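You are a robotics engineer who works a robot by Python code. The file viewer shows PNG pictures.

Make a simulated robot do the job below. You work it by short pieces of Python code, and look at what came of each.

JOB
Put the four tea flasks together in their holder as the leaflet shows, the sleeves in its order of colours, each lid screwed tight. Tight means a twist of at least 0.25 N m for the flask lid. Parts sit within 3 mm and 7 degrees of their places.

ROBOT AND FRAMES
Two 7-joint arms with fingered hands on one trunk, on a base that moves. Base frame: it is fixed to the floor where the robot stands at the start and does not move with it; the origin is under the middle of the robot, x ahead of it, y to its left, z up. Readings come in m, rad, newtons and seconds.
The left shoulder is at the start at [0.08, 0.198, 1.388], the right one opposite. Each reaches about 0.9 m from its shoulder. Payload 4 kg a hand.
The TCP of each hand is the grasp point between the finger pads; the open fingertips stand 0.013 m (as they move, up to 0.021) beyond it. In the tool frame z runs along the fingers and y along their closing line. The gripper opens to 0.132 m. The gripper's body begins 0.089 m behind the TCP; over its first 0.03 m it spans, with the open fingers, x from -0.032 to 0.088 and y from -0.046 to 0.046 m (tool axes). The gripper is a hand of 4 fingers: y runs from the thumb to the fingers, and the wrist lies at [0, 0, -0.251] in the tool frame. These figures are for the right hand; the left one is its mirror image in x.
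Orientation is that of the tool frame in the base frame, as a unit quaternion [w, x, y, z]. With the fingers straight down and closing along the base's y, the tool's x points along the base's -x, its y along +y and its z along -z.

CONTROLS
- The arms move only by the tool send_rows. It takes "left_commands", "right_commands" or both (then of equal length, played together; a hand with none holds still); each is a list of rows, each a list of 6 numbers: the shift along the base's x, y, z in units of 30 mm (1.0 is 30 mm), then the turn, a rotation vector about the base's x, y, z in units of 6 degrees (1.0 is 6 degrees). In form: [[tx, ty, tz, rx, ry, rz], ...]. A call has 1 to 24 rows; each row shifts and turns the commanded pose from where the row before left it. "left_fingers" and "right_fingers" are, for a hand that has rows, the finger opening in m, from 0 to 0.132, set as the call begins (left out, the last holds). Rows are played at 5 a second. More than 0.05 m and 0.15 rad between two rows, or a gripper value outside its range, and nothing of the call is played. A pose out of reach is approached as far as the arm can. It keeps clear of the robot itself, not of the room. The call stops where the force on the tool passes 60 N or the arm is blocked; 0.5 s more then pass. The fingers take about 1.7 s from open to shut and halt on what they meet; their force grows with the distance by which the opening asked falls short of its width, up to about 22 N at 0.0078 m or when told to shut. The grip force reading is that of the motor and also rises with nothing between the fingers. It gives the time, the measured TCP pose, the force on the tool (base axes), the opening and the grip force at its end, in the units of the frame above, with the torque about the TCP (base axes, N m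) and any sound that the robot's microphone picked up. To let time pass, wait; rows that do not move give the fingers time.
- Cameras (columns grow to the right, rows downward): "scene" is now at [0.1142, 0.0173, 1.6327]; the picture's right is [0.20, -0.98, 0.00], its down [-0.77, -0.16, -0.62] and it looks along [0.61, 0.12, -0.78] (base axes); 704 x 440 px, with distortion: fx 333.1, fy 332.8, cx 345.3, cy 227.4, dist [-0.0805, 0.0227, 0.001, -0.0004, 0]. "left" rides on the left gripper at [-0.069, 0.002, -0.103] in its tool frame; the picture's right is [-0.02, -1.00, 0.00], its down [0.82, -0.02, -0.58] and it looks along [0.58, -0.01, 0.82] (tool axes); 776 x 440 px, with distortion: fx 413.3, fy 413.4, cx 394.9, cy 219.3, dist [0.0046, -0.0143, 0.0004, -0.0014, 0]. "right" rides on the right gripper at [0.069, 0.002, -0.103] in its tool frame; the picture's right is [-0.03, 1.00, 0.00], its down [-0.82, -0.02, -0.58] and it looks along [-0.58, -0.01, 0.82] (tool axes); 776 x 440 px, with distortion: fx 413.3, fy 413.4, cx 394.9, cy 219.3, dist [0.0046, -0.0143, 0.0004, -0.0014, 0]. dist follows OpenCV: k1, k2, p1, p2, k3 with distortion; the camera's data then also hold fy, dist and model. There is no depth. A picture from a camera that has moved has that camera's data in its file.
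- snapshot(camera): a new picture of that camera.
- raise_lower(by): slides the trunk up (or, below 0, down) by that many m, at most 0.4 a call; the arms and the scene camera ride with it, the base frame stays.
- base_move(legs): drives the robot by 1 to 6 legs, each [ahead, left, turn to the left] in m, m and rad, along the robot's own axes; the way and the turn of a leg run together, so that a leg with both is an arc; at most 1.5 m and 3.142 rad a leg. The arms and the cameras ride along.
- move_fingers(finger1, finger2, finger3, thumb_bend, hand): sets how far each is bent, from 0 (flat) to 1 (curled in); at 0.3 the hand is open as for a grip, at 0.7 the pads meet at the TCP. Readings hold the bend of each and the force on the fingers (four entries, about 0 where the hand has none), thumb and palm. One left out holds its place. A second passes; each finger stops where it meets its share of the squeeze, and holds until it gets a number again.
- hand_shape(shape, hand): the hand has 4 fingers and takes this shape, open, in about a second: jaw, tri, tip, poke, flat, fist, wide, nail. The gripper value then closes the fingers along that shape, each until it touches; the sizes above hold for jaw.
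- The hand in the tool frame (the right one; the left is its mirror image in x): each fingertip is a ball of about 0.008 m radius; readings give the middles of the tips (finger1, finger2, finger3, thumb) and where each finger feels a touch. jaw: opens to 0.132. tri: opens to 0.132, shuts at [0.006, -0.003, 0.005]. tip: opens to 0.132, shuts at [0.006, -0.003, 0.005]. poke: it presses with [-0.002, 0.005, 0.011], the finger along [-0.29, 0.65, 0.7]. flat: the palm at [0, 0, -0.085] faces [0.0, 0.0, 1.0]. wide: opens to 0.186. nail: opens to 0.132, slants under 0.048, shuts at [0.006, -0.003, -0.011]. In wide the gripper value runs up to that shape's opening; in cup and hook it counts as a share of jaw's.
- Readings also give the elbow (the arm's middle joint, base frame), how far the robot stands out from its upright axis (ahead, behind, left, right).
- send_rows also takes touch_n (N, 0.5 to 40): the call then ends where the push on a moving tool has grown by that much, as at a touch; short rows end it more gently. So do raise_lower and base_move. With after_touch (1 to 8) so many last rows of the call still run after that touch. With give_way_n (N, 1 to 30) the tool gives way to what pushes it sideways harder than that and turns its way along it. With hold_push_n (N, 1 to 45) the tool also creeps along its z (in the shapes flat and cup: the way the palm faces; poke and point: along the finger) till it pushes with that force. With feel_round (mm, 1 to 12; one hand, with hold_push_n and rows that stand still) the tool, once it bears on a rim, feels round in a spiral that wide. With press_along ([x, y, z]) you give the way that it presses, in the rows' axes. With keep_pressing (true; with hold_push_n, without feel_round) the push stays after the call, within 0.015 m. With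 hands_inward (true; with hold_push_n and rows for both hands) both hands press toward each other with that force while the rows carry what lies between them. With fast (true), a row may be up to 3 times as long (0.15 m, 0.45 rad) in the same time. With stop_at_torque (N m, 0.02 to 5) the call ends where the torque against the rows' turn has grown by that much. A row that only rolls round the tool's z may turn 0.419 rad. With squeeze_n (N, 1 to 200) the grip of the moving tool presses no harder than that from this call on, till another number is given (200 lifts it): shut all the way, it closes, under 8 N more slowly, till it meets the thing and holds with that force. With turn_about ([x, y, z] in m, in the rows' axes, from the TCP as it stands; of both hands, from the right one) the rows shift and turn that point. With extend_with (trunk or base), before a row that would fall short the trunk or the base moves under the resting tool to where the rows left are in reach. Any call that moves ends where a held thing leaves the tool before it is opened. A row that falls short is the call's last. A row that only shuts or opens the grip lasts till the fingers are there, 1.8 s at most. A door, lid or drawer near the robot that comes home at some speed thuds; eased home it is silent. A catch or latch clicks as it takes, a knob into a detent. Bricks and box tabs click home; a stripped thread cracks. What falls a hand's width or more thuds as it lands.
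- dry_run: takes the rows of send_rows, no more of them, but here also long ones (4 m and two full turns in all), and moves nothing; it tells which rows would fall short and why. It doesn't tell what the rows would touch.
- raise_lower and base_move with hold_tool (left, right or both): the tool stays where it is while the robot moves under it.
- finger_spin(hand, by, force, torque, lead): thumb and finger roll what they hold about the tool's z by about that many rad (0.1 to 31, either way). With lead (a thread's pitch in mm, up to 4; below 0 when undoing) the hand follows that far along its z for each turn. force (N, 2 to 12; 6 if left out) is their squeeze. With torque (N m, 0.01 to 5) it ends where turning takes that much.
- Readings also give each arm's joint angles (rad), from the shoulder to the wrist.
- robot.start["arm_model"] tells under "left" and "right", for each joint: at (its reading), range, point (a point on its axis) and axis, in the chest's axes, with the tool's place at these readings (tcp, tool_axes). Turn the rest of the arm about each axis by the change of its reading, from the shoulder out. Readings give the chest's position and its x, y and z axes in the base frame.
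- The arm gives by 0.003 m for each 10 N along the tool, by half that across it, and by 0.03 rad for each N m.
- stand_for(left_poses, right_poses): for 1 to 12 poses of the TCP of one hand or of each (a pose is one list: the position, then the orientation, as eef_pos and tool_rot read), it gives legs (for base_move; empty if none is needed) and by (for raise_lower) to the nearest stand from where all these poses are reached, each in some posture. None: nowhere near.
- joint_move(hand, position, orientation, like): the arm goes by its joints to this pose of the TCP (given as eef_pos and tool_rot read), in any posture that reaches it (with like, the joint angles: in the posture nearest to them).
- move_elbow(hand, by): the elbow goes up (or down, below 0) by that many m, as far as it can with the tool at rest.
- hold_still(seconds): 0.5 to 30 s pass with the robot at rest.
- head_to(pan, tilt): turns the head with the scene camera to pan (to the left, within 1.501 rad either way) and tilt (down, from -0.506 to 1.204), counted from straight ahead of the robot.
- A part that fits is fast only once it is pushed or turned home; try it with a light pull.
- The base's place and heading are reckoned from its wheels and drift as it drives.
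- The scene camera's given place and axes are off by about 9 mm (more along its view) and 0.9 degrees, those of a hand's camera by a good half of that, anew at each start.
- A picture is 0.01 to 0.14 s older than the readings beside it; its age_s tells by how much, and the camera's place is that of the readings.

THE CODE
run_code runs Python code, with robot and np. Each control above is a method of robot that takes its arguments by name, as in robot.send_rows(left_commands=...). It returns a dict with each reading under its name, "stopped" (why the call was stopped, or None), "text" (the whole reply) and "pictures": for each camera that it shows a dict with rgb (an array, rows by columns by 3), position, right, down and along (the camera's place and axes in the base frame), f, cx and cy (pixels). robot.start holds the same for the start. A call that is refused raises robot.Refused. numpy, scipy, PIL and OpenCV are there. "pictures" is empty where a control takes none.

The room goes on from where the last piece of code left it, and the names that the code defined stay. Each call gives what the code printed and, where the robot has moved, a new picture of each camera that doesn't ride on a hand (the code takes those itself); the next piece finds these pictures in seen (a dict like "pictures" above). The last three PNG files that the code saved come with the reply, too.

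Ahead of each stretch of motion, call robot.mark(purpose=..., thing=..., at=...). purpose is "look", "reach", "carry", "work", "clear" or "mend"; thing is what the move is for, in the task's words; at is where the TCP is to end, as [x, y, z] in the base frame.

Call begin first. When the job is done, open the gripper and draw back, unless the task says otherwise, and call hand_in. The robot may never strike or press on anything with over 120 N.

Request:
begin()

```text
The code runs in /workdir/runs/start0.
t: 0.0
left_eef_pos: [0.4314, 0.3074, 1.0116]
left_tool_rot: [0.0, 0.0, 1.0, 0.001]
left_contact_force: [-0.6, 0.9, -0.4]
left_wrist_torque: [-0.03, 0.01, -0.05]
left_finger_gap: 0.1319
left_grip_force: 0.0
left_shape: jaw
left_bend: [0.3, 0.3, 0.3, 0.3]
left_finger forces: [0.0, 0.0, 0.1, 0.0, 0.0, 0.0]
left_fingertips: [[-0.0181, 0.0737, 0.0051], [0.0184, 0.0736, 0.0045], [0.0184, -0.0741, 0.005], [-0.0179, -0.0736, 0.0048]]
left_joint angles: [0.302, -0.531, 1.48, 1.033, 1.079, -2.62, 2.347]
left_elbow: [0.1477, 0.2193, 1.1744]
right_eef_pos: [0.3727, -0.107, 1.0475]
right_tool_rot: [-0.001, -0.001, 1.0, 0.0]
right_contact_force: [0.4, -0.2, -1.3]
right_wrist_torque: [-0.03, -0.02, 0.01]
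right_finger_gap: 0.1319
right_grip_force: 0.0
right_shape: jaw
right_bend: [0.3, 0.3, 0.3, 0.3]
right_finger forces: [0.0, 0.1, 0.1, 0.1, 0.1, 0.1]
right_fingertips: [[0.0177, 0.0734, 0.0045], [-0.0183, 0.0743, 0.0046], [-0.0176, -0.0738, 0.0052], [0.0179, -0.0743, 0.0046]]
right_joint angles: [-0.297, -0.857, 1.66, 1.258, 1.847, 2.861, 0.574]
right_elbow: [0.0959, -0.1932, 1.1879]
trunk travel left (down, up): [-0.797, 0.043]
robot x, y, heading: [-0.0014, 0.0005, -0.001]
stands out: [0.526, 0.275, 0.391, 0.303]
chest position: [0.0021, 0.0007, 1.3869]
chest axes: [[1.0, 0.0, -0.0013], [0.0, 1.0, -0.0004], [0.0013, 0.0004, 1.0]]
head pan, tilt: [0.201, 0.895]
at 0 s; pictures: scene
```

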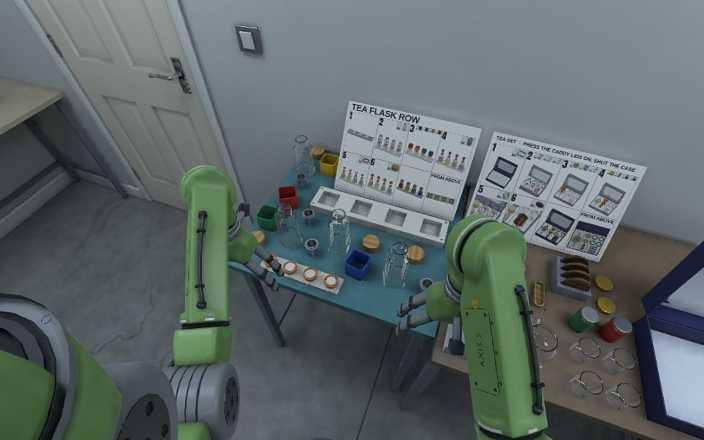

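```python
import numpy as np, cv2
from PIL import Image
print(robot.start.keys())
print(robot.start['arm_model'])
for k,v in robot.start['pictures'].items():
    print(k,{a:b for a,b in v.items() if a!='rgb'})
def snap(c):
    r=robot.snapshot(camera=c)
    return r['pictures'][c]
def save(p,name,box=None,s=1):
    im=Image.fromarray(p['rgb'] if isinstance(p,dict) else p)
    if box: im=im.crop(box)
    if s!=1: im=im.resize((int(im.width*s),int(im.height*s)),Image.LANCZOS)
    im.save(name)
S0=snap('scene'); L0=snap('left'); R0=snap('right')
save(S0,'s.png',(220,90,500,330),5)
save(L0,'l.png',None,1.6); save(R0,'r.png',None,1.6)
```

```text
dict_keys(['stopped', 'text', 't', 'left_eef_pos', 'left_tool_rot', 'left_contact_force', 'left_wrist_torque', 'left_finger_gap', 'left_grip_force', 'left_shape', 'left_bend', 'left_finger forces', 'left_fingertips', 'left_joint angles', 'left_elbow', 'right_eef_pos', 'right_tool_rot', 'right_contact_force', 'right_wrist_torque', 'right_finger_gap', 'right_grip_force', 'right_shape', 'right_bend', 'right_finger forces', 'right_fingertips', 'right_joint angles', 'right_elbow', 'trunk travel left (down, up)', 'robot x, y, heading', 'stands out', 'chest position', 'chest axes', 'head pan, tilt', 'pictures', 'arm_model'])
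{'left': {'at': [0.30247, -0.53023, 1.48056, 1.03358, 1.07879, -2.61904, 2.34694], 'range': [[-1.8675, 1.8675], [-1.15192, 2.16421], [-0.45379, 1.65806], [0.03491, 2.56563], [-2.86234, 2.86234], [-2.86234, 2.86234], [-3.00197, 3.00197]], 'point': [[0.0781, 0.197, 0.1004], [0.0782, 0.197, 0.0003], [-0.0027, 0.1718, -0.1447], [0.1478, 0.2188, -0.2128], [0.247, 0.2497, -0.2065], [0.4283, 0.3063, -0.123], [0.4285, 0.3064, -0.193]], 'axis': [[-0.0013, -0.0004, 1.0], [0.2979, -0.9546, 0.0], [0.2979, -0.9546, 0.0], [0.2979, -0.9546, 0.0], [-0.8738, -0.2728, -0.4025], [-0.6085, -0.6184, 0.4974], [-0.0027, -0.0018, 1.0]], 'slides': [False, False, False, False, False, False, False], 'tcp': [0.429, 0.3068, -0.3743], 'tool_axes': [[-1.0, 0.0009, -0.0027], [0.0009, 1.0, 0.0018], [0.0027, 0.0018, -1.0]]}, 'right': {'at': [-0.29758, -0.85661, 1.66033, 1.25856, 1.84673, 2.86007, 0.57352], 'range': [[-1.8675, 1.8675], [-1.15192, 2.16421], [-0.45379, 1.65806], [0.03491, 2.56563], [-2.86234, 2.86234], [-2.86234, 2.86234], [-3.00197, 3.00197]], 'point': [[0.0781, -0.1981, 0.1002], [0.0782, -0.198, 0.0002], [-0.0429, -0.2352, -0.11], [0.0967, -0.1924, -0.2004], [0.1952, -0.1622, -0.186], [0.37, -0.1086, -0.0878], [0.3702, -0.1085, -0.1578]], 'axis': [[0.0013, 0.0004, -1.0], [0.2931, -0.9561, 0.0], [0.2931, -0.9561, 0.0], [0.2931, -0.9561, 0.0], [0.8423, 0.2583, 0.4732], [0.729, 0.4703, -0.4973], [0.0033, 0.0009, -1.0]], 'slides': [False, False, False, False, False, False, False], 'tcp': [0.3708, -0.1084, -0.3391], 'tool_axes': [[-1.0, 0.0001, -0.0033], [0.0001, 1.0, 0.0009], [0.0033, 0.0009, -1.0]]}}
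scene {'position': array([0.1142, 0.0173, 1.6327]), 'right': array([ 1.998e-01, -9.798e-01,  1.000e-04]), 'down': array([-0.7655, -0.1561, -0.6243]), 'along': array([ 0.6117,  0.1246, -0.7812]), 'f': 333.1, 'cx': 345.3, 'cy': 227.4, 'fy': 332.8, 'dist': array([-0.0805,  0.0227,  0.001 , -0.0004,  0.    ]), 'model': 'radial', 'age_s': 0.039}
right {'position': array([ 0.3042, -0.1044,  1.1496]), 'right': array([2.620e-02, 9.997e-01, 9.000e-04]), 'down': array([ 0.8165, -0.0219,  0.5769]), 'along': array([ 0.5767, -0.0144, -0.8168]), 'f': 413.3, 'cx': 394.9, 'cy': 219.3, 'fy': 413.4, 'dist': array([ 0.0046, -0.0143,  0.0004, -0.0014,  0.    ]), 'model': 'radial', 'age_s': 0.049}
left {'position': array([0.5011, 0.3099, 1.1141]), 'right': array([ 2.410e-02, -9.997e-01, -6.000e-04]), 'down': array([-0.8168, -0.02  ,  0.5766]), 'along': array([-0.5765, -0.0133, -0.817 ]), 'f': 413.3, 'cx': 394.9, 'cy': 219.3, 'fy': 413.4, 'dist': array([ 0.0046, -0.0143,  0.0004, -0.0014,  0.    ]), 'model': 'radial', 'age_s': 0.033}
at 0 s; pictures: s.png, l.png, r.png
```

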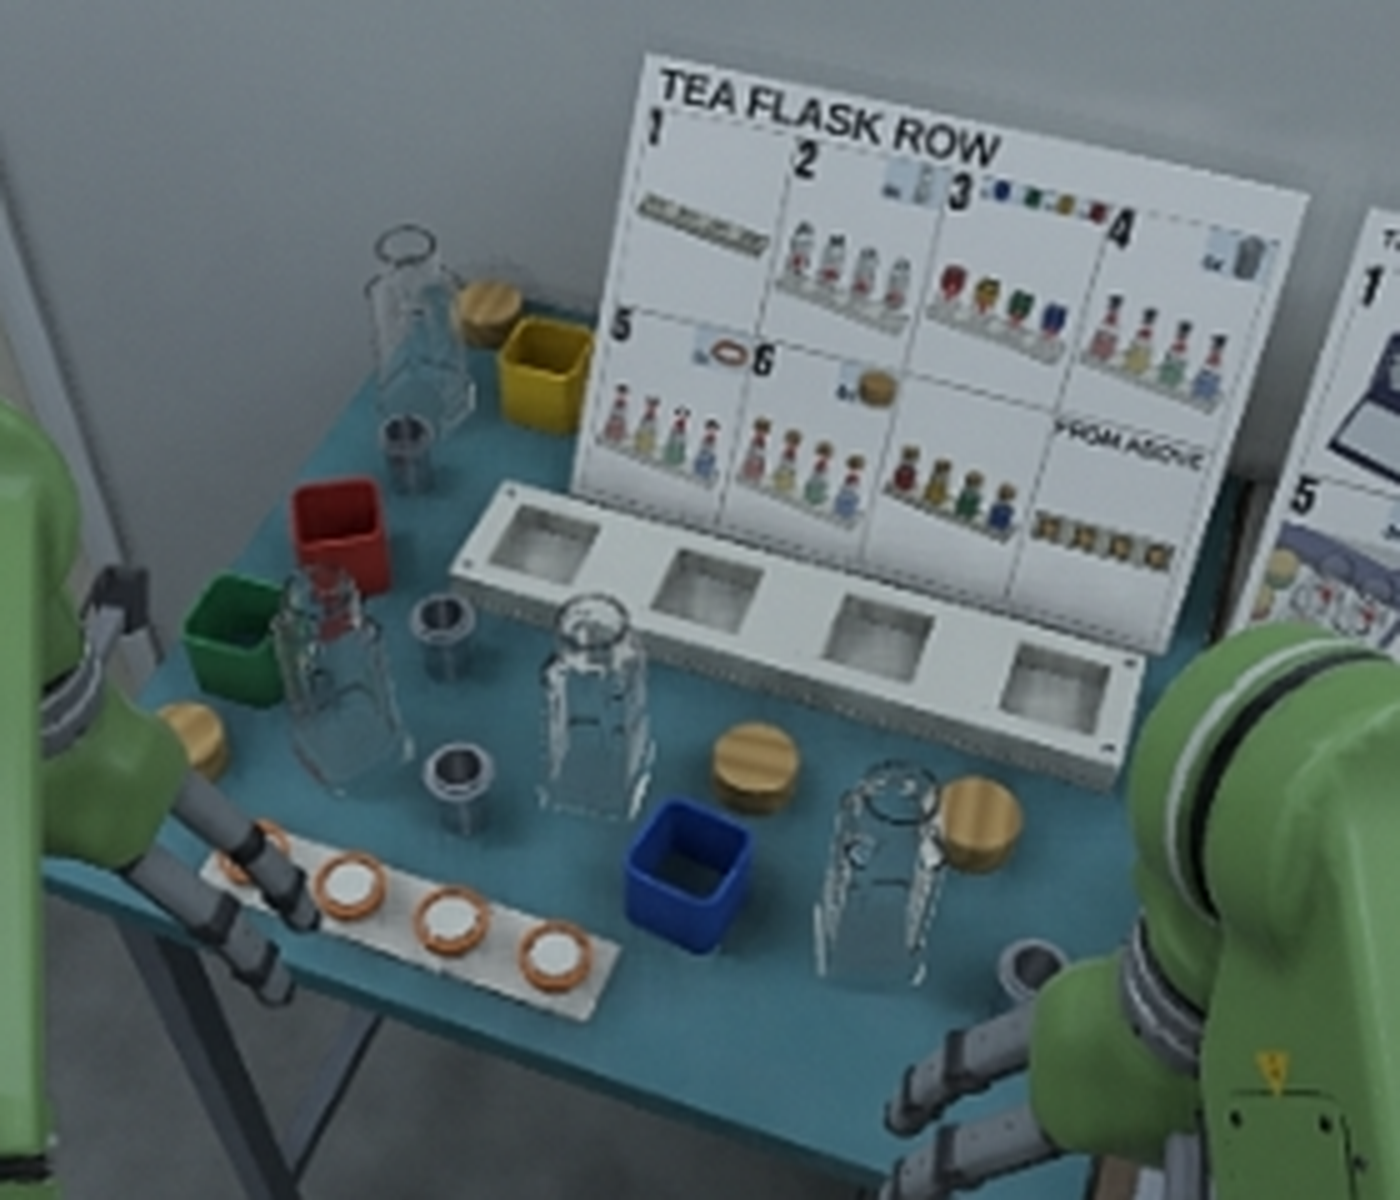

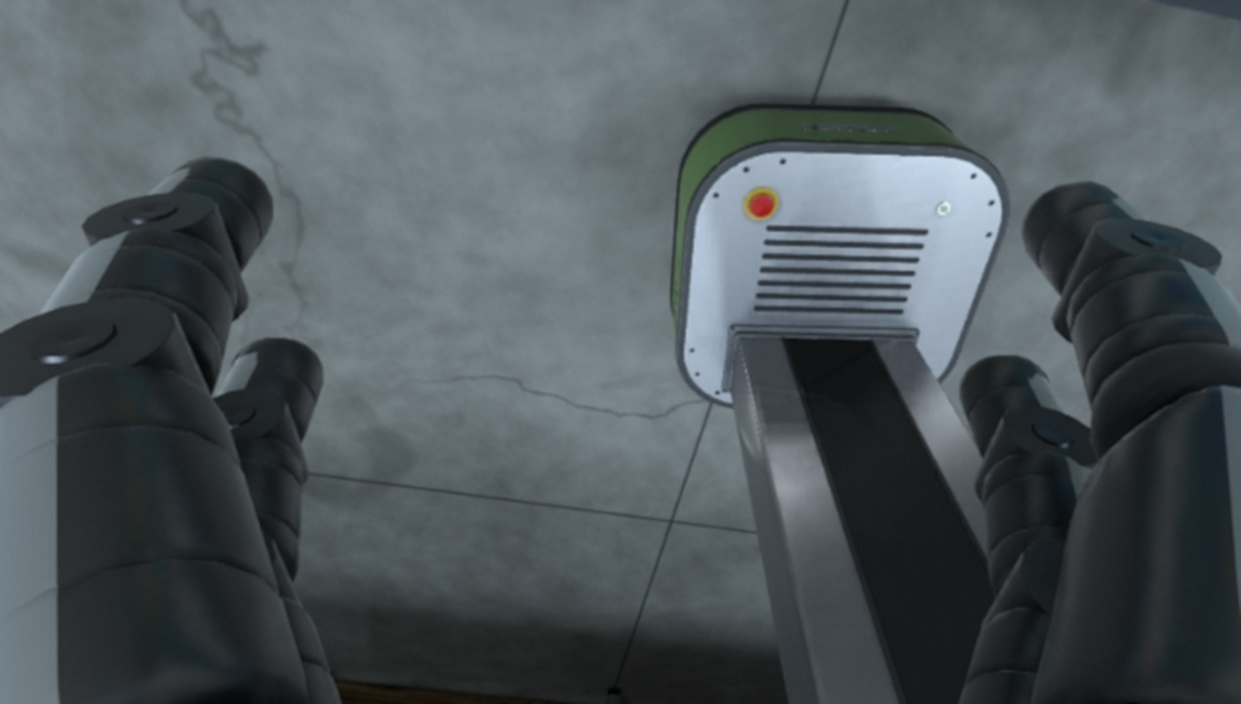

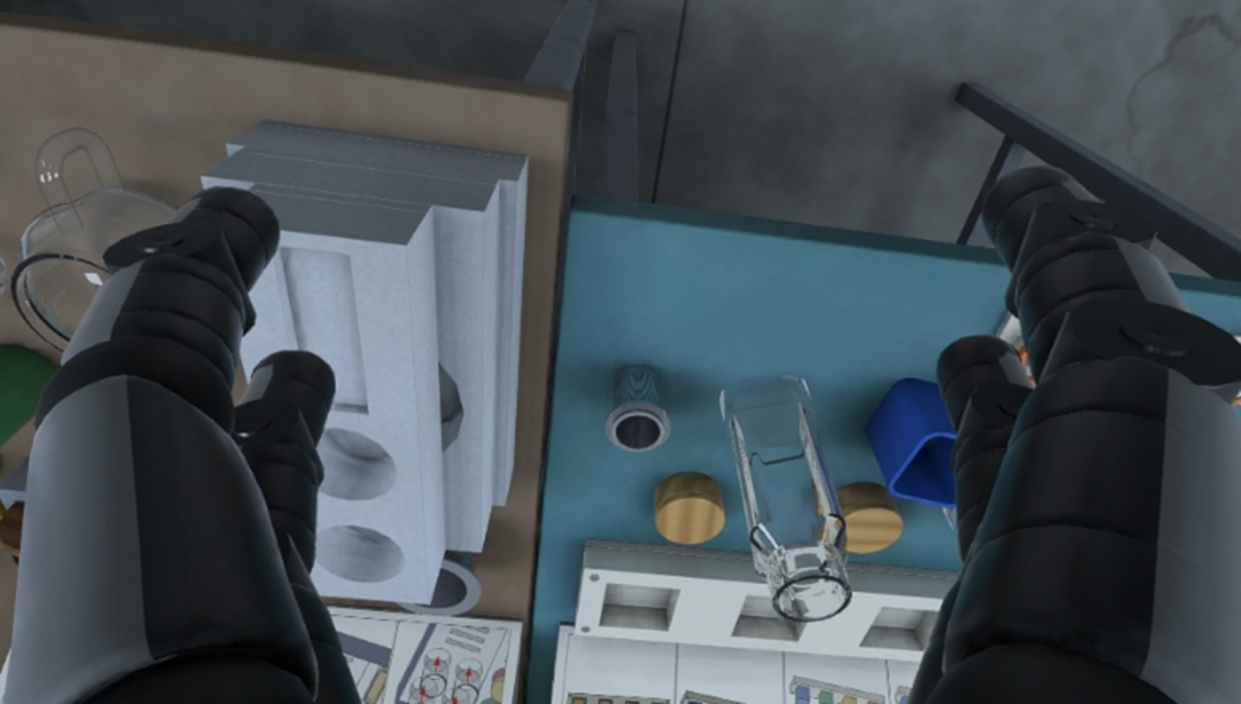

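```python
from scipy.spatial.transform import Rotation as Rot
np.set_printoptions(precision=4,suppress=True,linewidth=160)
def Kof(p): return np.array([[p['f'],0,p['cx']],[0,p['fy'],p['cy']],[0,0,1.]])
def Rof(p): return np.array([p['right'],p['down'],p['along']]).T
def ray(p,uv):
    n=cv2.undistortPointsIter(np.array(uv,float).reshape(-1,1,2),Kof(p),np.array(p['dist'],float),None,None,(cv2.TERM_CRITERIA_COUNT|cv2.TERM_CRITERIA_EPS,50,1e-9)).reshape(-1,2)
    d=np.c_[n,np.ones(len(n))]@Rof(p).T
    d/=np.linalg.norm(d,axis=1)[:,None]
    return d[0] if np.ndim(uv)==1 else d
def onz(p,uv,z):
    d=ray(p,uv); o=np.array(p['position'])
    t=(z-o[2])/d[...,2]
    return o+d*(t[...,None] if d.ndim>1 else t)
def proj(p,X):
    X=np.array(X,float); one=X.ndim==1
    c=(X.reshape(-1,3)-p['position'])@Rof(p)
    x=c[:,0]/c[:,2];y=c[:,1]/c[:,2];k1,k2,p1,p2,k3=p['dist'];r2=x*x+y*y
    s=1+k1*r2+k2*r2*r2+k3*r2**3
    xd=x*s+2*p1*x*y+p2*(r2+2*x*x); yd=y*s+p1*(r2+2*y*y)+2*p2*x*y
    uv=np.c_[xd*p['f']+p['cx'],yd*p['fy']+p['cy']]
    return uv[0] if one else uv
def tri(obs):
    A=np.zeros((3,3));b=np.zeros(3)
    for p,uv in obs:
        d=ray(p,uv);M=np.eye(3)-np.outer(d,d);A+=M;b+=M@p['position']
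    X=np.linalg.solve(A,b)
    return X,[np.round(proj(p,X)-uv,1) for p,uv in obs]
def avg(c,n=6):
    ps=[snap(c) for i in range(n)]
    p=dict(ps[-1]); p['rgb']=np.clip(np.mean([q['rgb'].astype(float) for q in ps],0)+.5,0,255).astype(np.uint8)
    return p
s=lambda x,y:(220+(x+.5)/5-.5,90+(y+.5)/5-.5)
r=lambda x,y:((x+.5)/1.6-.5,(y+.5)/1.6-.5)
for n,a,b in [('lid',s(978,812),r(689,516)),('lid2',s(756,757),r(866,527)),('strainer',s(1033,968),r(637,428)),('flask',s(899,793),r(811,597)),('screw',s(1108,747),r(594,577)),('screw',s(1129,663),r(586,629))]:
    print(n,tri([(S0,a),(R0,b)]))
S0=avg('scene',10)
save(S0,'s.png',(325,95,490,230),8)
```

```text
lid (array([ 0.7106, -0.0732,  0.8027]), [array([-1.1,  0.5]), array([-2.4,  1.7])])
lid2 (array([0.7162, 0.0635, 0.8128]), [array([-0.9,  0.8]), array([-1.9,  2.3])])
strainer (array([ 0.5986, -0.1102,  0.8226]), [array([-0.6,  0.3]), array([-1.5,  1. ])])
flask (array([ 0.617 , -0.0188,  0.9389]), [array([-0.7,  0.4]), array([-1.9,  1.6])])
screw (array([ 0.7712, -0.1495,  0.8112]), [array([-0.6,  0.1]), array([-1.4,  0.5])])
screw (array([ 0.8388, -0.1605,  0.8153]), [array([-0.6,  0. ]), array([-1.4,  0.4])])
at 0 s; pictures: s.png
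```

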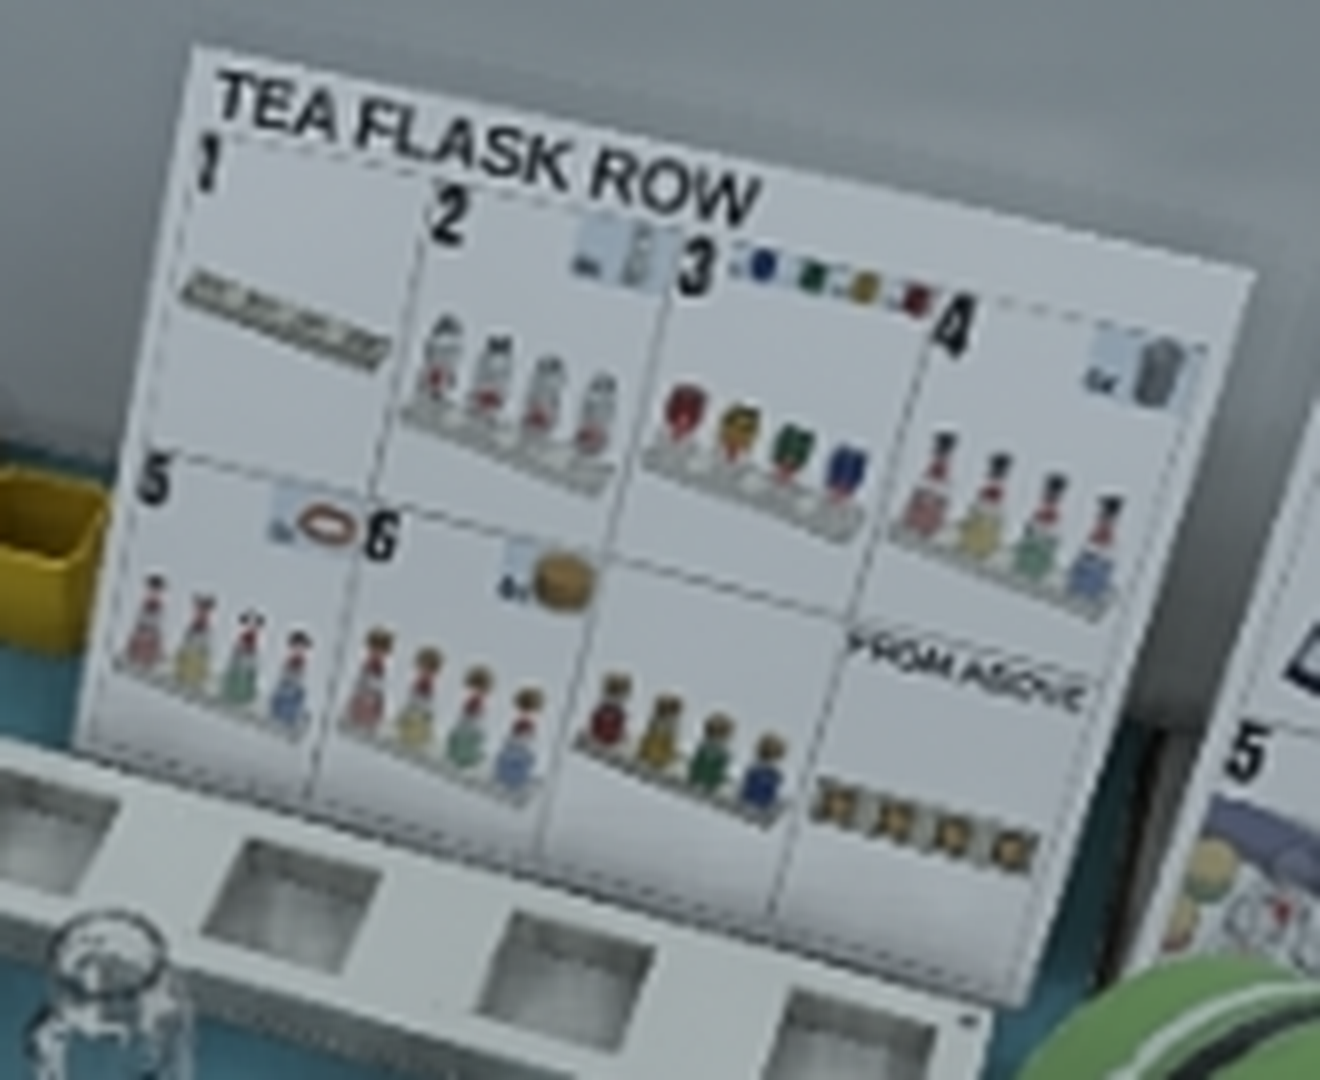

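```python
def ortho(p,z,x0,x1,y0,y1,res=0.001,grid=0.05):
    xs=np.arange(x1,x0,-res); ys=np.arange(y1,y0,-res)
    X,Y=np.meshgrid(xs,ys,indexing='ij')
    P=np.c_[X.ravel(),Y.ravel(),np.full(X.size,z)]
    uv=proj(p,P).reshape(X.shape+(2,)).astype(np.float32)
    im=cv2.remap(p['rgb'],uv[...,0],uv[...,1],cv2.INTER_CUBIC)
    if grid:
        im=im.copy()
        for x in np.arange(np.ceil(x0/grid)*grid,x1,grid):
            i=int(round((x1-x)/res)); cv2.line(im,(0,i),(12,i),(255,255,0),1); cv2.putText(im,'%.3f'%x,(14,i+4),0,0.4,(255,255,0),1)
            for y in np.arange(np.ceil(y0/grid)*grid,y1,grid):
                j=int(round((y1-y)/res)); cv2.drawMarker(im,(j,i),(255,0,255),cv2.MARKER_CROSS,5,1)
        for y in np.arange(np.ceil(y0/grid)*grid,y1,grid):
            j=int(round((y1-y)/res)); cv2.line(im,(j,0),(j,12),(255,255,0),1); cv2.putText(im,'%.3f'%y,(j-18,24),0,0.4,(255,255,0),1)
    return im
save(ortho(S0,0.78,0.4,1.1,-0.35,0.65,0.0007),'o.png')
for n,a,z in [('flaskA',s(405,243),.939),('flaskB',s(322,590),.939),('flaskC',s(592,622),.939),('flaskD',s(899,793),.939),
 ('screw',s(511,493),.812),('screw',s(466,564),.812),('screw',s(1108,747),.812),('screw',s(1129,663),.812),
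 ('p1',s(545,545),.812),('p2',s(708,590),.812),('p3',s(880,638),.812),('p4',s(1057,688),.812),
 ('lid1',s(489,303),.805),('lid2',s(188,735),.805),('lid3',s(756,757),.805),('lid4',s(978,812),.805),
 ('str1',s(405,435),.823),('str2',s(443,618),.823),('str3',s(457,768),.823),('str4',s(1033,968),.823),
 ('ring1',s(253,853),.79),('ring2',s(351,884),.79),('ring3',s(452,919),.79),('ring4',s(556,956),.79),
 ('yel',s(548,345),.835),('red',s(338,510),.835),('grn',s(238,612),.835),('blu',s(690,850),.835),
 ('leaf TL',s(645,55),1.05),('leaf BL',s(572,490),.78),('leaf BR',s(1165,655),.78)]:
    print(n,onz(S0,a,z))
```

```text
flaskA [1.0106 0.3562 0.939 ]
flaskB [0.6928 0.3108 0.939 ]
flaskC [0.6997 0.1571 0.939 ]
flaskD [ 0.6185 -0.0205  0.939 ]
screw [0.9121 0.2635 0.812 ]
screw [0.8405 0.2767 0.812 ]
screw [ 0.7712 -0.1513  0.812 ]
screw [ 0.8424 -0.1632  0.812 ]
p1 [0.8682 0.2287 0.812 ]
p2 [0.8497 0.1134 0.812 ]
p3 [ 0.8309 -0.003   0.812 ]
p4 [ 0.8121 -0.1181  0.812 ]
lid1 [1.1214 0.3344 0.805 ]
lid2 [0.6712 0.412  0.805 ]
lid3 [0.7254 0.0616 0.805 ]
lid4 [ 0.7114 -0.0762  0.805 ]
str1 [0.9434 0.3485 0.823 ]
str2 [0.7818 0.2754 0.823 ]
str3 [0.6681 0.2351 0.823 ]
str4 [ 0.5996 -0.1118  0.823 ]
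ring1 [0.6048 0.3482 0.79  ]
ring2 [0.5958 0.2835 0.79  ]
ring3 [0.5847 0.2184 0.79  ]
ring4 [0.573  0.1533 0.79  ]
yel [1.0457 0.2677 0.835 ]
red [0.8511 0.367  0.835 ]
grn [0.7508 0.4019 0.835 ]
blu [0.6307 0.0868 0.835 ]
leaf TL [1.0947 0.206  1.05  ]
leaf BL [0.955  0.2304 0.78  ]
leaf BR [ 0.8828 -0.1942  0.78  ]
at 0 s; pictures: o.png
```

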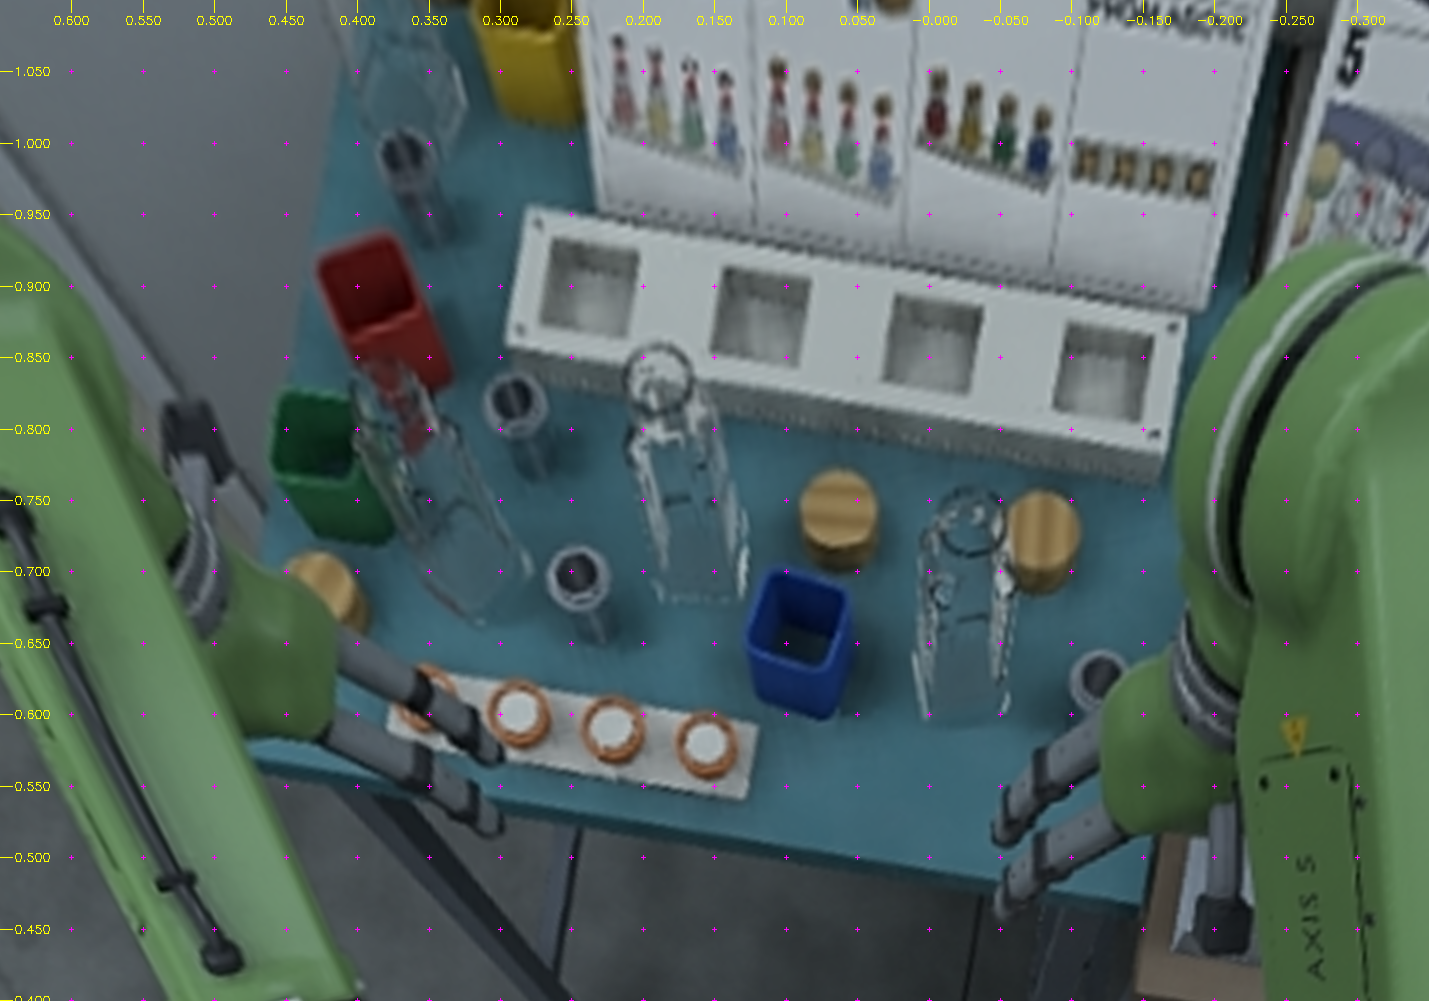

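```python
L0=avg('left'); R0=avg('right')
im=np.clip((S0['rgb']/255.)**0.6*255,0,255).astype(np.uint8)
save(im,'s.png',(180,220,480,440),4.5)
p=dict(S0);p['rgb']=im
save(ortho(p,0.0,0.0,1.3,-0.6,0.9,0.0015,0.1),'o.png')
p=dict(L0);p['rgb']=np.clip((L0['rgb']/255.)**0.7*255,0,255).astype(np.uint8)
save(ortho(p,0.3,-0.5,0.5,-0.5,0.5,0.0012,0.1),'o2.png')
```

```text
at 0 s; pictures: s.png, o.png, o2.png
```

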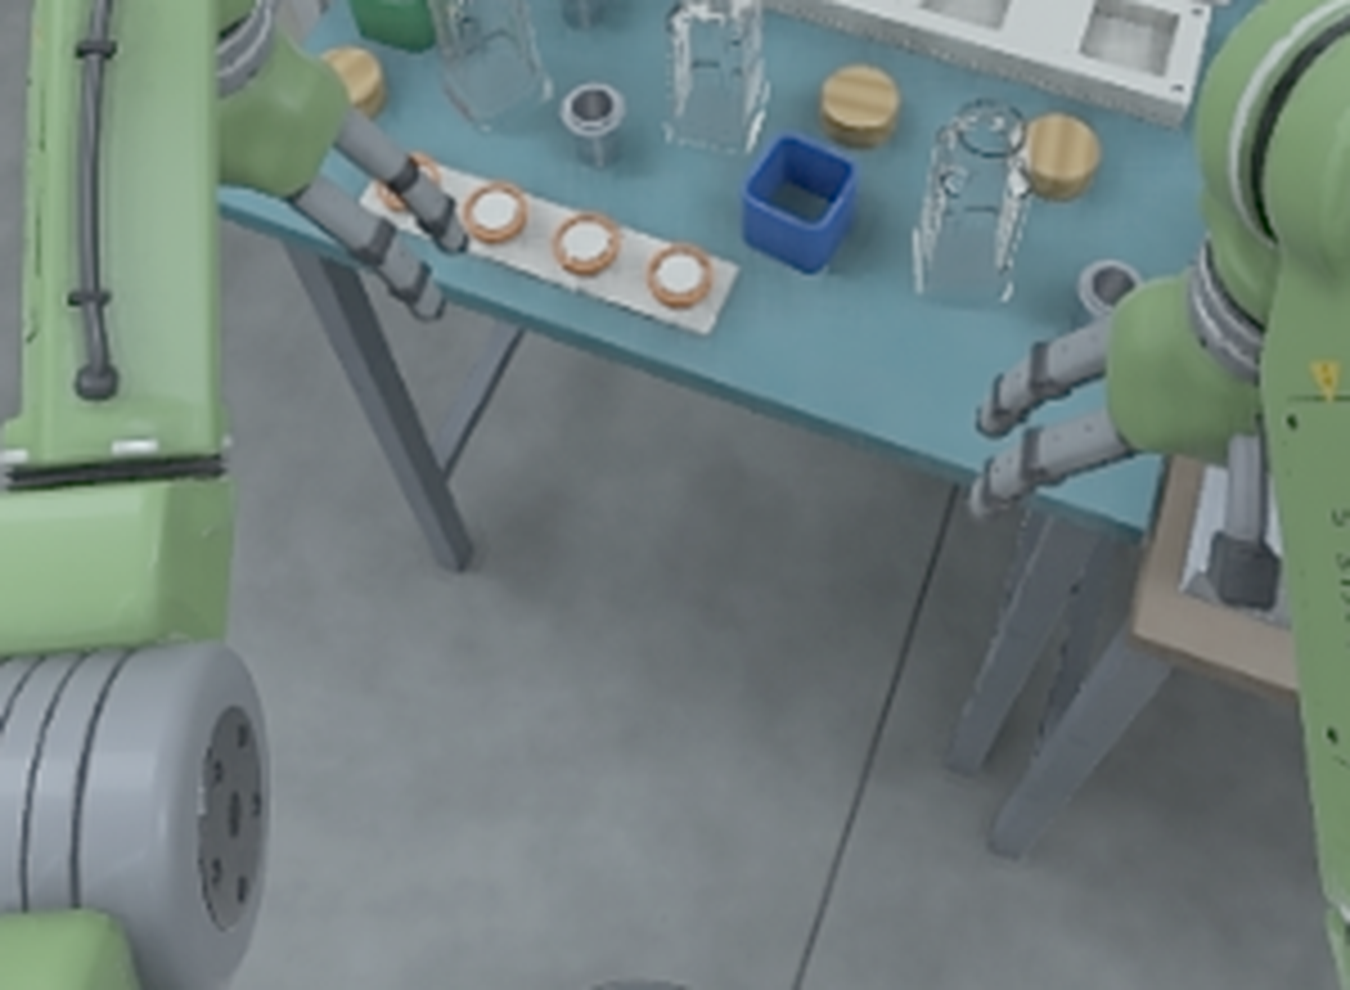

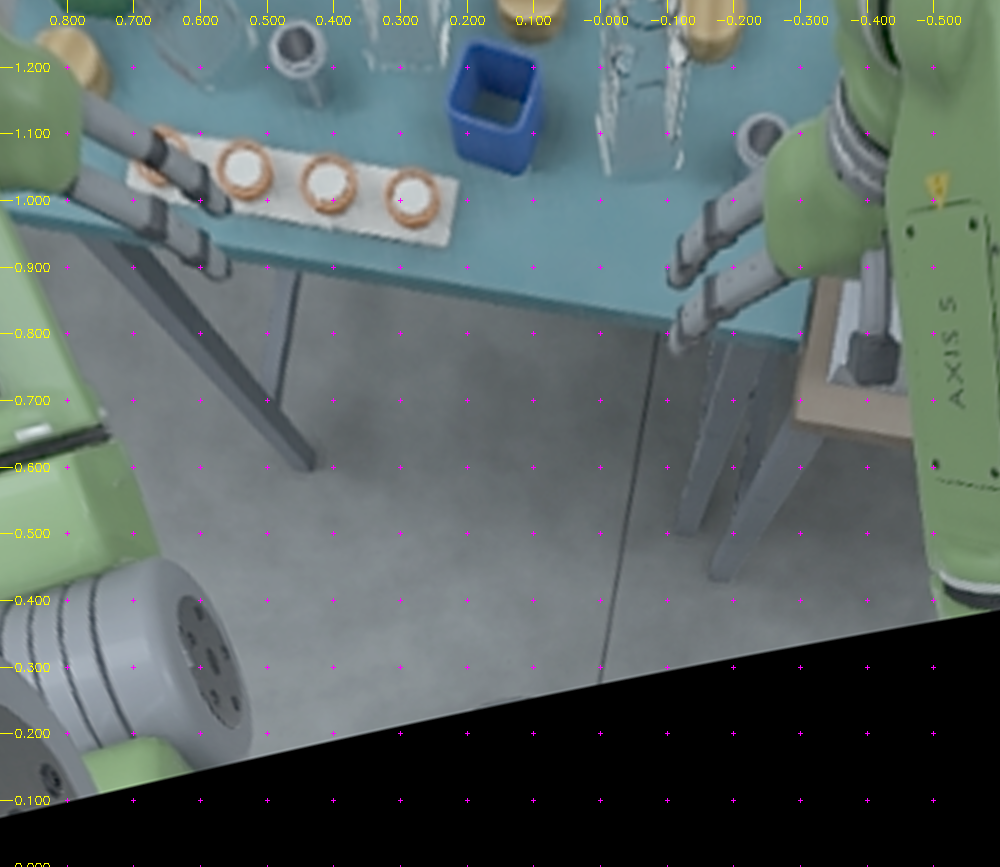

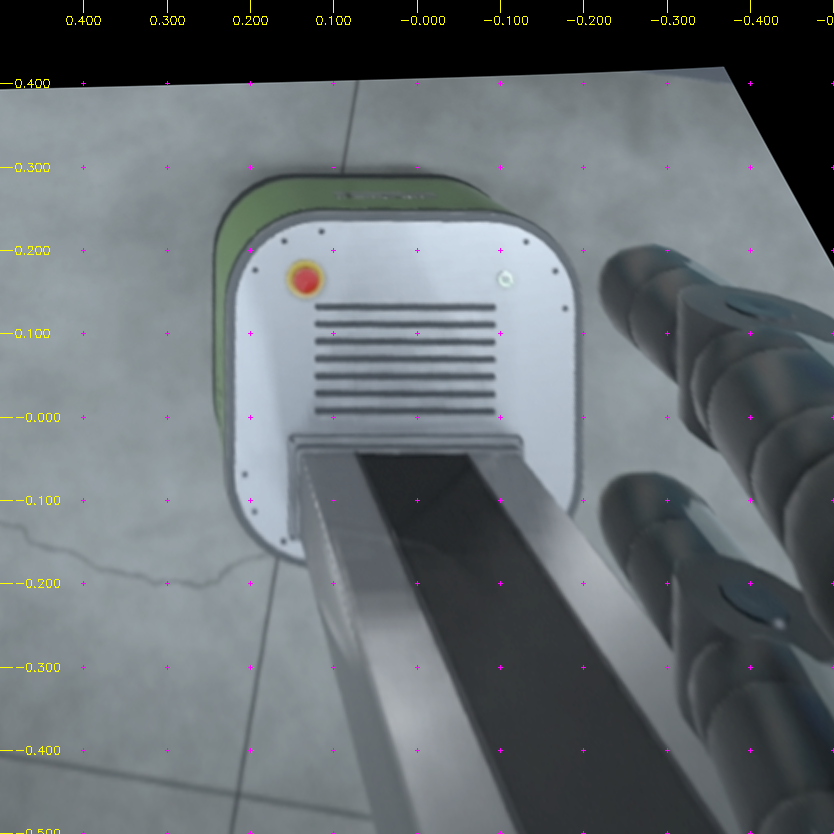

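```python
from scipy.optimize import least_squares
AM=robot.start['arm_model']
def fk(h,q,pts=False):
    m=AM[h]; R=np.eye(3); t=np.zeros(3); P=[]
    for i in range(7):
        a=np.array(m['axis'][i]);a=a/np.linalg.norm(a);p=np.array(m['point'][i])
        P.append(R@p+t)
        Ri=Rot.from_rotvec(a*(q[i]-m['at'][i])).as_matrix()
        t=t+R@(p-Ri@p); R=R@Ri
    pos=R@np.array(m['tcp'])+t; Rt=R@np.array(m['tool_axes']).T
    return (pos,Rt,np.array(P)) if pts else (pos,Rt)
def ik(h,pos,Rt,q0=None):
    m=AM[h]; q0=np.array(m['at'] if q0 is None else q0,float); rg=np.array(m['range'])
    q0=np.clip(q0,rg[:,0]+.021,rg[:,1]-.021)
    def f(q):
        p,R=fk(h,q); return np.r_[(p-pos),0.3*Rot.from_matrix(R@Rt.T).as_rotvec(),0.001*(q-q0)]
    s_=least_squares(f,q0,bounds=(rg[:,0]+.02,rg[:,1]-.02),max_nfev=60)
    return s_.x,np.linalg.norm(s_.fun[:6])
def Rdown(yaw):  # yaw of the tool's x axis in the base frame, fingers down
    c,s_=np.cos(yaw),np.sin(yaw)
    return np.array([[c,s_,0],[s_,-c,0],[0,0,-1.]])
for h in ['left','right']:
    print(fk(h,AM[h]['at']))
import time
t0=time.time()
# right arm, radial reach with fingers down versus height below shoulder
for dz in [-0.62,-0.55,-0.48,-0.40,-0.32,-0.25]:
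    q=np.array(AM['right']['at']); out=[]
    for rr in np.arange(0.3,0.70,0.025):
        q,e=ik('right',np.array([0.078+rr,-0.198,dz]),Rdown(np.pi),q)
        if e<0.002: out.append((rr,q.copy()))
    q=np.array(AM['right']['at']); inn=[]
    for rr in np.arange(0.3,0.0,-0.025):
        q,e=ik('right',np.array([0.078+rr,-0.198,dz]),Rdown(np.pi),q)
        if e<0.002: inn.append((rr,q.copy()))
    print(dz,'max',out[-1] if out else None,'min',inn[-1] if inn else None)
print(time.time()-t0)
```

```text
(array([ 0.429 ,  0.3068, -0.3743]), array([[-1.    ,  0.0009,  0.0027],
       [ 0.0009,  1.    ,  0.0018],
       [-0.0027,  0.0018, -1.    ]]))
(array([ 0.3708, -0.1084, -0.3391]), array([[-1.    ,  0.0001,  0.0033],
       [ 0.0001,  1.    ,  0.0009],
       [-0.0033,  0.0009, -1.    ]]))
-0.62 max (np.float64(0.5250000000000001), array([-0.    ,  0.7376,  0.0852,  0.3271,  2.7569,  1.3596,  1.1866])) min (np.float64(0.024999999999999745), array([ 0.0021, -1.1312,  0.3621,  1.9411,  2.7471,  1.3871,  1.1746]))
-0.55 max (np.float64(0.5750000000000002), array([-0.0001,  1.0809, -0.1985,  0.3271,  2.7306,  1.4323,  1.1603])) min (np.float64(0.024999999999999745), array([ 0.0012, -1.1312,  0.1909,  2.2995,  2.6549,  1.6261,  1.0832]))
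-0.48 max (np.float64(0.6000000000000003), array([-0.0001,  0.9964,  0.0637,  0.3384,  2.6332,  1.6776,  1.0628])) min (np.float64(0.04999999999999977), array([ 0.0001, -1.1319,  0.2629,  2.4869,  2.4898,  1.9803,  0.9191]))
-0.4 max (np.float64(0.6250000000000002), array([-0.0002,  1.1342,  0.0439,  0.3541,  2.551 ,  1.8587,  0.9807])) min (np.float64(0.09999999999999981), array([-0.0002, -1.1311,  0.6692,  2.4438,  2.0585,  2.6224,  0.488 ]))
-0.32 max (np.float64(0.6250000000000002), array([-0.0002,  1.0622,  0.2457,  0.4484,  2.3699,  2.1912,  0.7995])) min None
-0.25 max (np.float64(0.6250000000000002), array([-0.0002,  1.1252,  0.3508,  0.3846,  2.2528,  2.3694,  0.6824])) min None
13.389927625656128
at 0 s; pictures: none, as the robot has not moved
```

```python
def q2R(q): return Rot.from_quat([q[1],q[2],q[3],q[0]]).as_matrix()
def R2q(R):
    x,y,z,w=Rot.from_matrix(R).as_quat(); return [w,x,y,z]
ST=robot.snapshot(camera='scene')
print(ST.keys())
ST=robot.start
def rows_between(p0,R0,p1,R1,n):
    rv=Rot.from_matrix(R1@R0.T).as_rotvec()
    return [list(np.r_[(np.array(p1)-p0)/0.03/n,np.degrees(rv)/6/n]) for i in range(n)]
def dry(h,poses,st=None):
    st=st or ST
    p=np.array(st[h+'_eef_pos']);R=q2R(st[h+'_tool_rot']);rows=[]
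    for p1,R1 in poses:
        rows+=rows_between(p,R,p1,R1,1);p=np.array(p1);R=R1
    return robot.dry_run(**{h+'_commands':rows})['text']
for sf in [-0.45,-0.5]:
    print('stand',sf)
    for nm,fw,lf,z in [('ring1',-.279,.252,.79),('ring2',-.279,.186,.79),('ring3',-.279,.12,.79),('ring4',-.279,.054,.79),('lid1',.233,.32,.8),('yellow',.169,.243,.83)]:
        print(nm,dry('left',[([0.4,0.25,1.0],Rdown(np.pi/2)),([fw-sf,lf-0.051,0.95],Rdown(0)),([fw-sf,lf-0.051,z],Rdown(0))]))
```

```text
dict_keys(['stopped', 'text', 'taken', 'pictures'])
stand -0.45
ring1 left hand would fall short: row 2, 3 (row 2: the arm would meet the robot's body; short by 0.224 m and 1.466 rad; another posture of the arm reaches the last pose; with extend_with the robot looks for a place from which the rows are in reach)
left fingertips at the last pose, as now bent (base frame): [[0.152, 0.127, 0.786], [0.188, 0.127, 0.786], [0.188, 0.275, 0.786], [0.152, 0.275, 0.786]]
ring2 left hand would fall short: row 2, 3 (row 2: the arm would meet the robot's body; short by 0.245 m and 1.484 rad; another posture of the arm reaches the last pose; with extend_with the robot looks for a place from which the rows are in reach)
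left fingertips at the last pose, as now bent (base frame): [[0.152, 0.061, 0.786], [0.188, 0.061, 0.786], [0.188, 0.209, 0.786], [0.152, 0.209, 0.786]]
ring3 every row is in reach
left fingertips at the last pose, as now bent (base frame): [[0.152, -0.005, 0.786], [0.188, -0.005, 0.786], [0.188, 0.143, 0.786], [0.152, 0.143, 0.786]]
ring4 every row is in reach
left fingertips at the last pose, as now bent (base frame): [[0.152, -0.071, 0.786], [0.188, -0.071, 0.786], [0.188, 0.077, 0.786], [0.152, 0.077, 0.786]]
lid1 left hand would fall short: row 3 (row 3: the arm is stretched; short by 0.101 m and 0.0 rad; the last pose is in reach with the trunk moved by -0.15 m; with extend_with the robot looks for a place from which the rows are in reach)
left fingertips at the last pose, as now bent (base frame): [[0.664, 0.195, 0.796], [0.7, 0.195, 0.796], [0.7, 0.343, 0.796], [0.664, 0.343, 0.796]]
yellow every row is in reach
left fingertips at the last pose, as now bent (base frame): [[0.6, 0.118, 0.826], [0.636, 0.118, 0.826], [0.636, 0.266, 0.826], [0.6, 0.266, 0.826]]
stand -0.5
ring1 left hand would fall short: row 2, 3 (row 2: the arm would meet the robot's body; short by 0.173 m and 1.414 rad; another posture of the arm reaches the last pose; with extend_with the robot looks for a place from which the rows are in reach)
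left fingertips at the last pose, as now bent (base frame): [[0.202, 0.127, 0.786], [0.238, 0.127, 0.786], [0.238, 0.275, 0.786], [0.202, 0.275, 0.786]]
ring2 every row is in reach
left fingertips at the last pose, as now bent (base frame): [[0.202, 0.061, 0.786], [0.238, 0.061, 0.786], [0.238, 0.209, 0.786], [0.202, 0.209, 0.786]]
ring3 every row is in reach
left fingertips at the last pose, as now bent (base frame): [[0.202, -0.005, 0.786], [0.238, -0.005, 0.786], [0.238, 0.143, 0.786], [0.202, 0.143, 0.786]]
ring4 every row is in reach
left fingertips at the last pose, as now bent (base frame): [[0.202, -0.071, 0.786], [0.238, -0.071, 0.786], [0.238, 0.077, 0.786], [0.202, 0.077, 0.786]]
lid1 left hand would fall short: row 2, 3 (row 2: the arm is stretched; short by 0.036 m and 0.157 rad; no clear posture reaches the last pose from here; it does with the base 0.1 m ahead and 0.0 to the left and the trunk moved by -0.15; with extend_with the robot looks for a place from which the rows are in reach)
left fingertips at the last pose, as now bent (base frame): [[0.714, 0.195, 0.796], [0.75, 0.195, 0.796], [0.75, 0.343, 0.796], [0.714, 0.343, 0.796]]
yellow left hand would fall short: row 3 (row 3: the arm is stretched; short by 0.03 m and 0.0 rad; the last pose is in reach with the trunk moved by -0.05 m; with extend_with the robot looks for a place from which the rows are in reach)
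left fingertips at the last pose, as now bent (base frame): [[0.65, 0.118, 0.826], [0.686, 0.118, 0.826], [0.686, 0.266, 0.826], [0.65, 0.266, 0.826]]
at 0 s; pictures: scene
```

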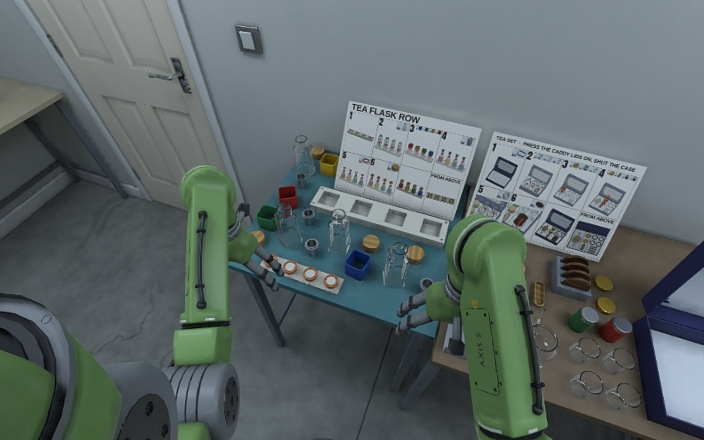

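```python
LOG=[]
def upd(r):
    global ST
    ST=r; LOG.append({k:v for k,v in r.items() if k!='pictures'}); return r
robot.mark(purpose='reach',thing='tea flask',at=[0.63,0.03,1.047])
r=upd(robot.base_move(legs=[[0.259,0.220,-0.161]]))
print(r['text'])
r=upd(robot.head_to(pan=0.0,tilt=1.1))
print(r['text'])
S1=avg('scene'); L1=avg('left'); R1=avg('right'); ST1=ST
save(S1,'s.png',None,2); save(L1,'l.png',None,1.6); save(R1,'r.png',None,1.6)
```

```text
t: 2.8
left_eef_pos: [0.7612, 0.4342, 1.0109]
left_tool_rot: [-0.001, 0.083, 0.997, 0.0]
left_contact_force: [-0.6, -1.4, 0.4]
left_wrist_torque: [0.01, 0.0, 0.02]
left_finger_gap: 0.1319
left_grip_force: 0.0
left_shape: jaw
left_bend: [0.3, 0.3, 0.3, 0.3]
left_finger forces: [0.0, 0.0, 0.0, 0.2, 0.1, 0.1]
left_fingertips: [[-0.0181, 0.0737, 0.0051], [0.0184, 0.0736, 0.0045], [0.0184, -0.0741, 0.005], [-0.0179, -0.0736, 0.0048]]
left_joint angles: [0.302, -0.529, 1.482, 1.03, 1.079, -2.62, 2.347]
left_elbow: [0.4666, 0.3921, 1.1751]
right_eef_pos: [0.6365, 0.0319, 1.0469]
right_tool_rot: [-0.001, 0.082, 0.997, -0.001]
right_contact_force: [-0.7, 0.5, 0.0]
right_wrist_torque: [-0.02, 0.0, 0.01]
right_finger_gap: 0.1319
right_grip_force: 0.1
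right_shape: jaw
right_bend: [0.3, 0.3, 0.3, 0.3]
right_finger forces: [0.0, 0.0, 0.0, 0.0, 0.1, 0.0]
right_fingertips: [[0.0177, 0.0734, 0.0045], [-0.0183, 0.0743, 0.0046], [-0.0176, -0.0738, 0.0052], [0.0179, -0.0743, 0.0046]]
right_joint angles: [-0.297, -0.853, 1.66, 1.255, 1.847, 2.861, 0.572]
right_elbow: [0.3504, -0.0042, 1.1856]
trunk travel left (down, up): [-0.797, 0.043]
robot x, y, heading: [0.2829, 0.199, -0.163]
stands out: [0.528, 0.275, 0.392, 0.302]
chest position: [0.2881, 0.2023, 1.3878]
chest axes: [[0.9864, -0.1643, -0.0024], [0.1643, 0.9864, -0.0013], [0.0026, 0.0009, 1.0]]
head pan, tilt: [0.201, 0.895]
t: 3.9
left_eef_pos: [0.761, 0.4329, 1.0112]
left_tool_rot: [0.0, 0.083, 0.997, 0.001]
left_contact_force: [-0.1, -0.3, -0.6]
left_wrist_torque: [0.01, 0.02, 0.0]
left_finger_gap: 0.1319
left_grip_force: 0.1
left_shape: jaw
left_bend: [0.3, 0.3, 0.3, 0.3]
left_finger forces: [0.0, 0.0, 0.0, 0.1, 0.1, 0.1]
left_fingertips: [[-0.0181, 0.0737, 0.0051], [0.0184, 0.0736, 0.0045], [0.0184, -0.0741, 0.005], [-0.0179, -0.0736, 0.0048]]
left_joint angles: [0.302, -0.529, 1.48, 1.03, 1.079, -2.62, 2.347]
left_elbow: [0.4666, 0.3921, 1.1751]
right_eef_pos: [0.6352, 0.0333, 1.0472]
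right_tool_rot: [0.0, 0.082, 0.997, 0.0]
right_contact_force: [-0.8, -0.4, -0.1]
right_wrist_torque: [0.0, 0.01, 0.01]
right_finger_gap: 0.1319
right_grip_force: 0.1
right_shape: jaw
right_bend: [0.3, 0.3, 0.3, 0.3]
right_finger forces: [0.1, 0.1, 0.0, 0.1, 0.0, 0.1]
right_fingertips: [[0.0177, 0.0734, 0.0045], [-0.0183, 0.0743, 0.0046], [-0.0176, -0.0738, 0.0052], [0.0179, -0.0743, 0.0046]]
right_joint angles: [-0.297, -0.855, 1.66, 1.257, 1.847, 2.861, 0.572]
right_elbow: [0.3504, -0.0042, 1.1856]
trunk travel left (down, up): [-0.797, 0.043]
robot x, y, heading: [0.2828, 0.199, -0.163]
stands out: [0.526, 0.275, 0.391, 0.303]
chest position: [0.2863, 0.1995, 1.388]
chest axes: [[0.9864, -0.1643, -0.0011], [0.1643, 0.9864, -0.0003], [0.0011, 0.0001, 1.0]]
head pan, tilt: [0.0, 1.1]
at 4 s; pictures: scene, s.png, l.png, r.png
```

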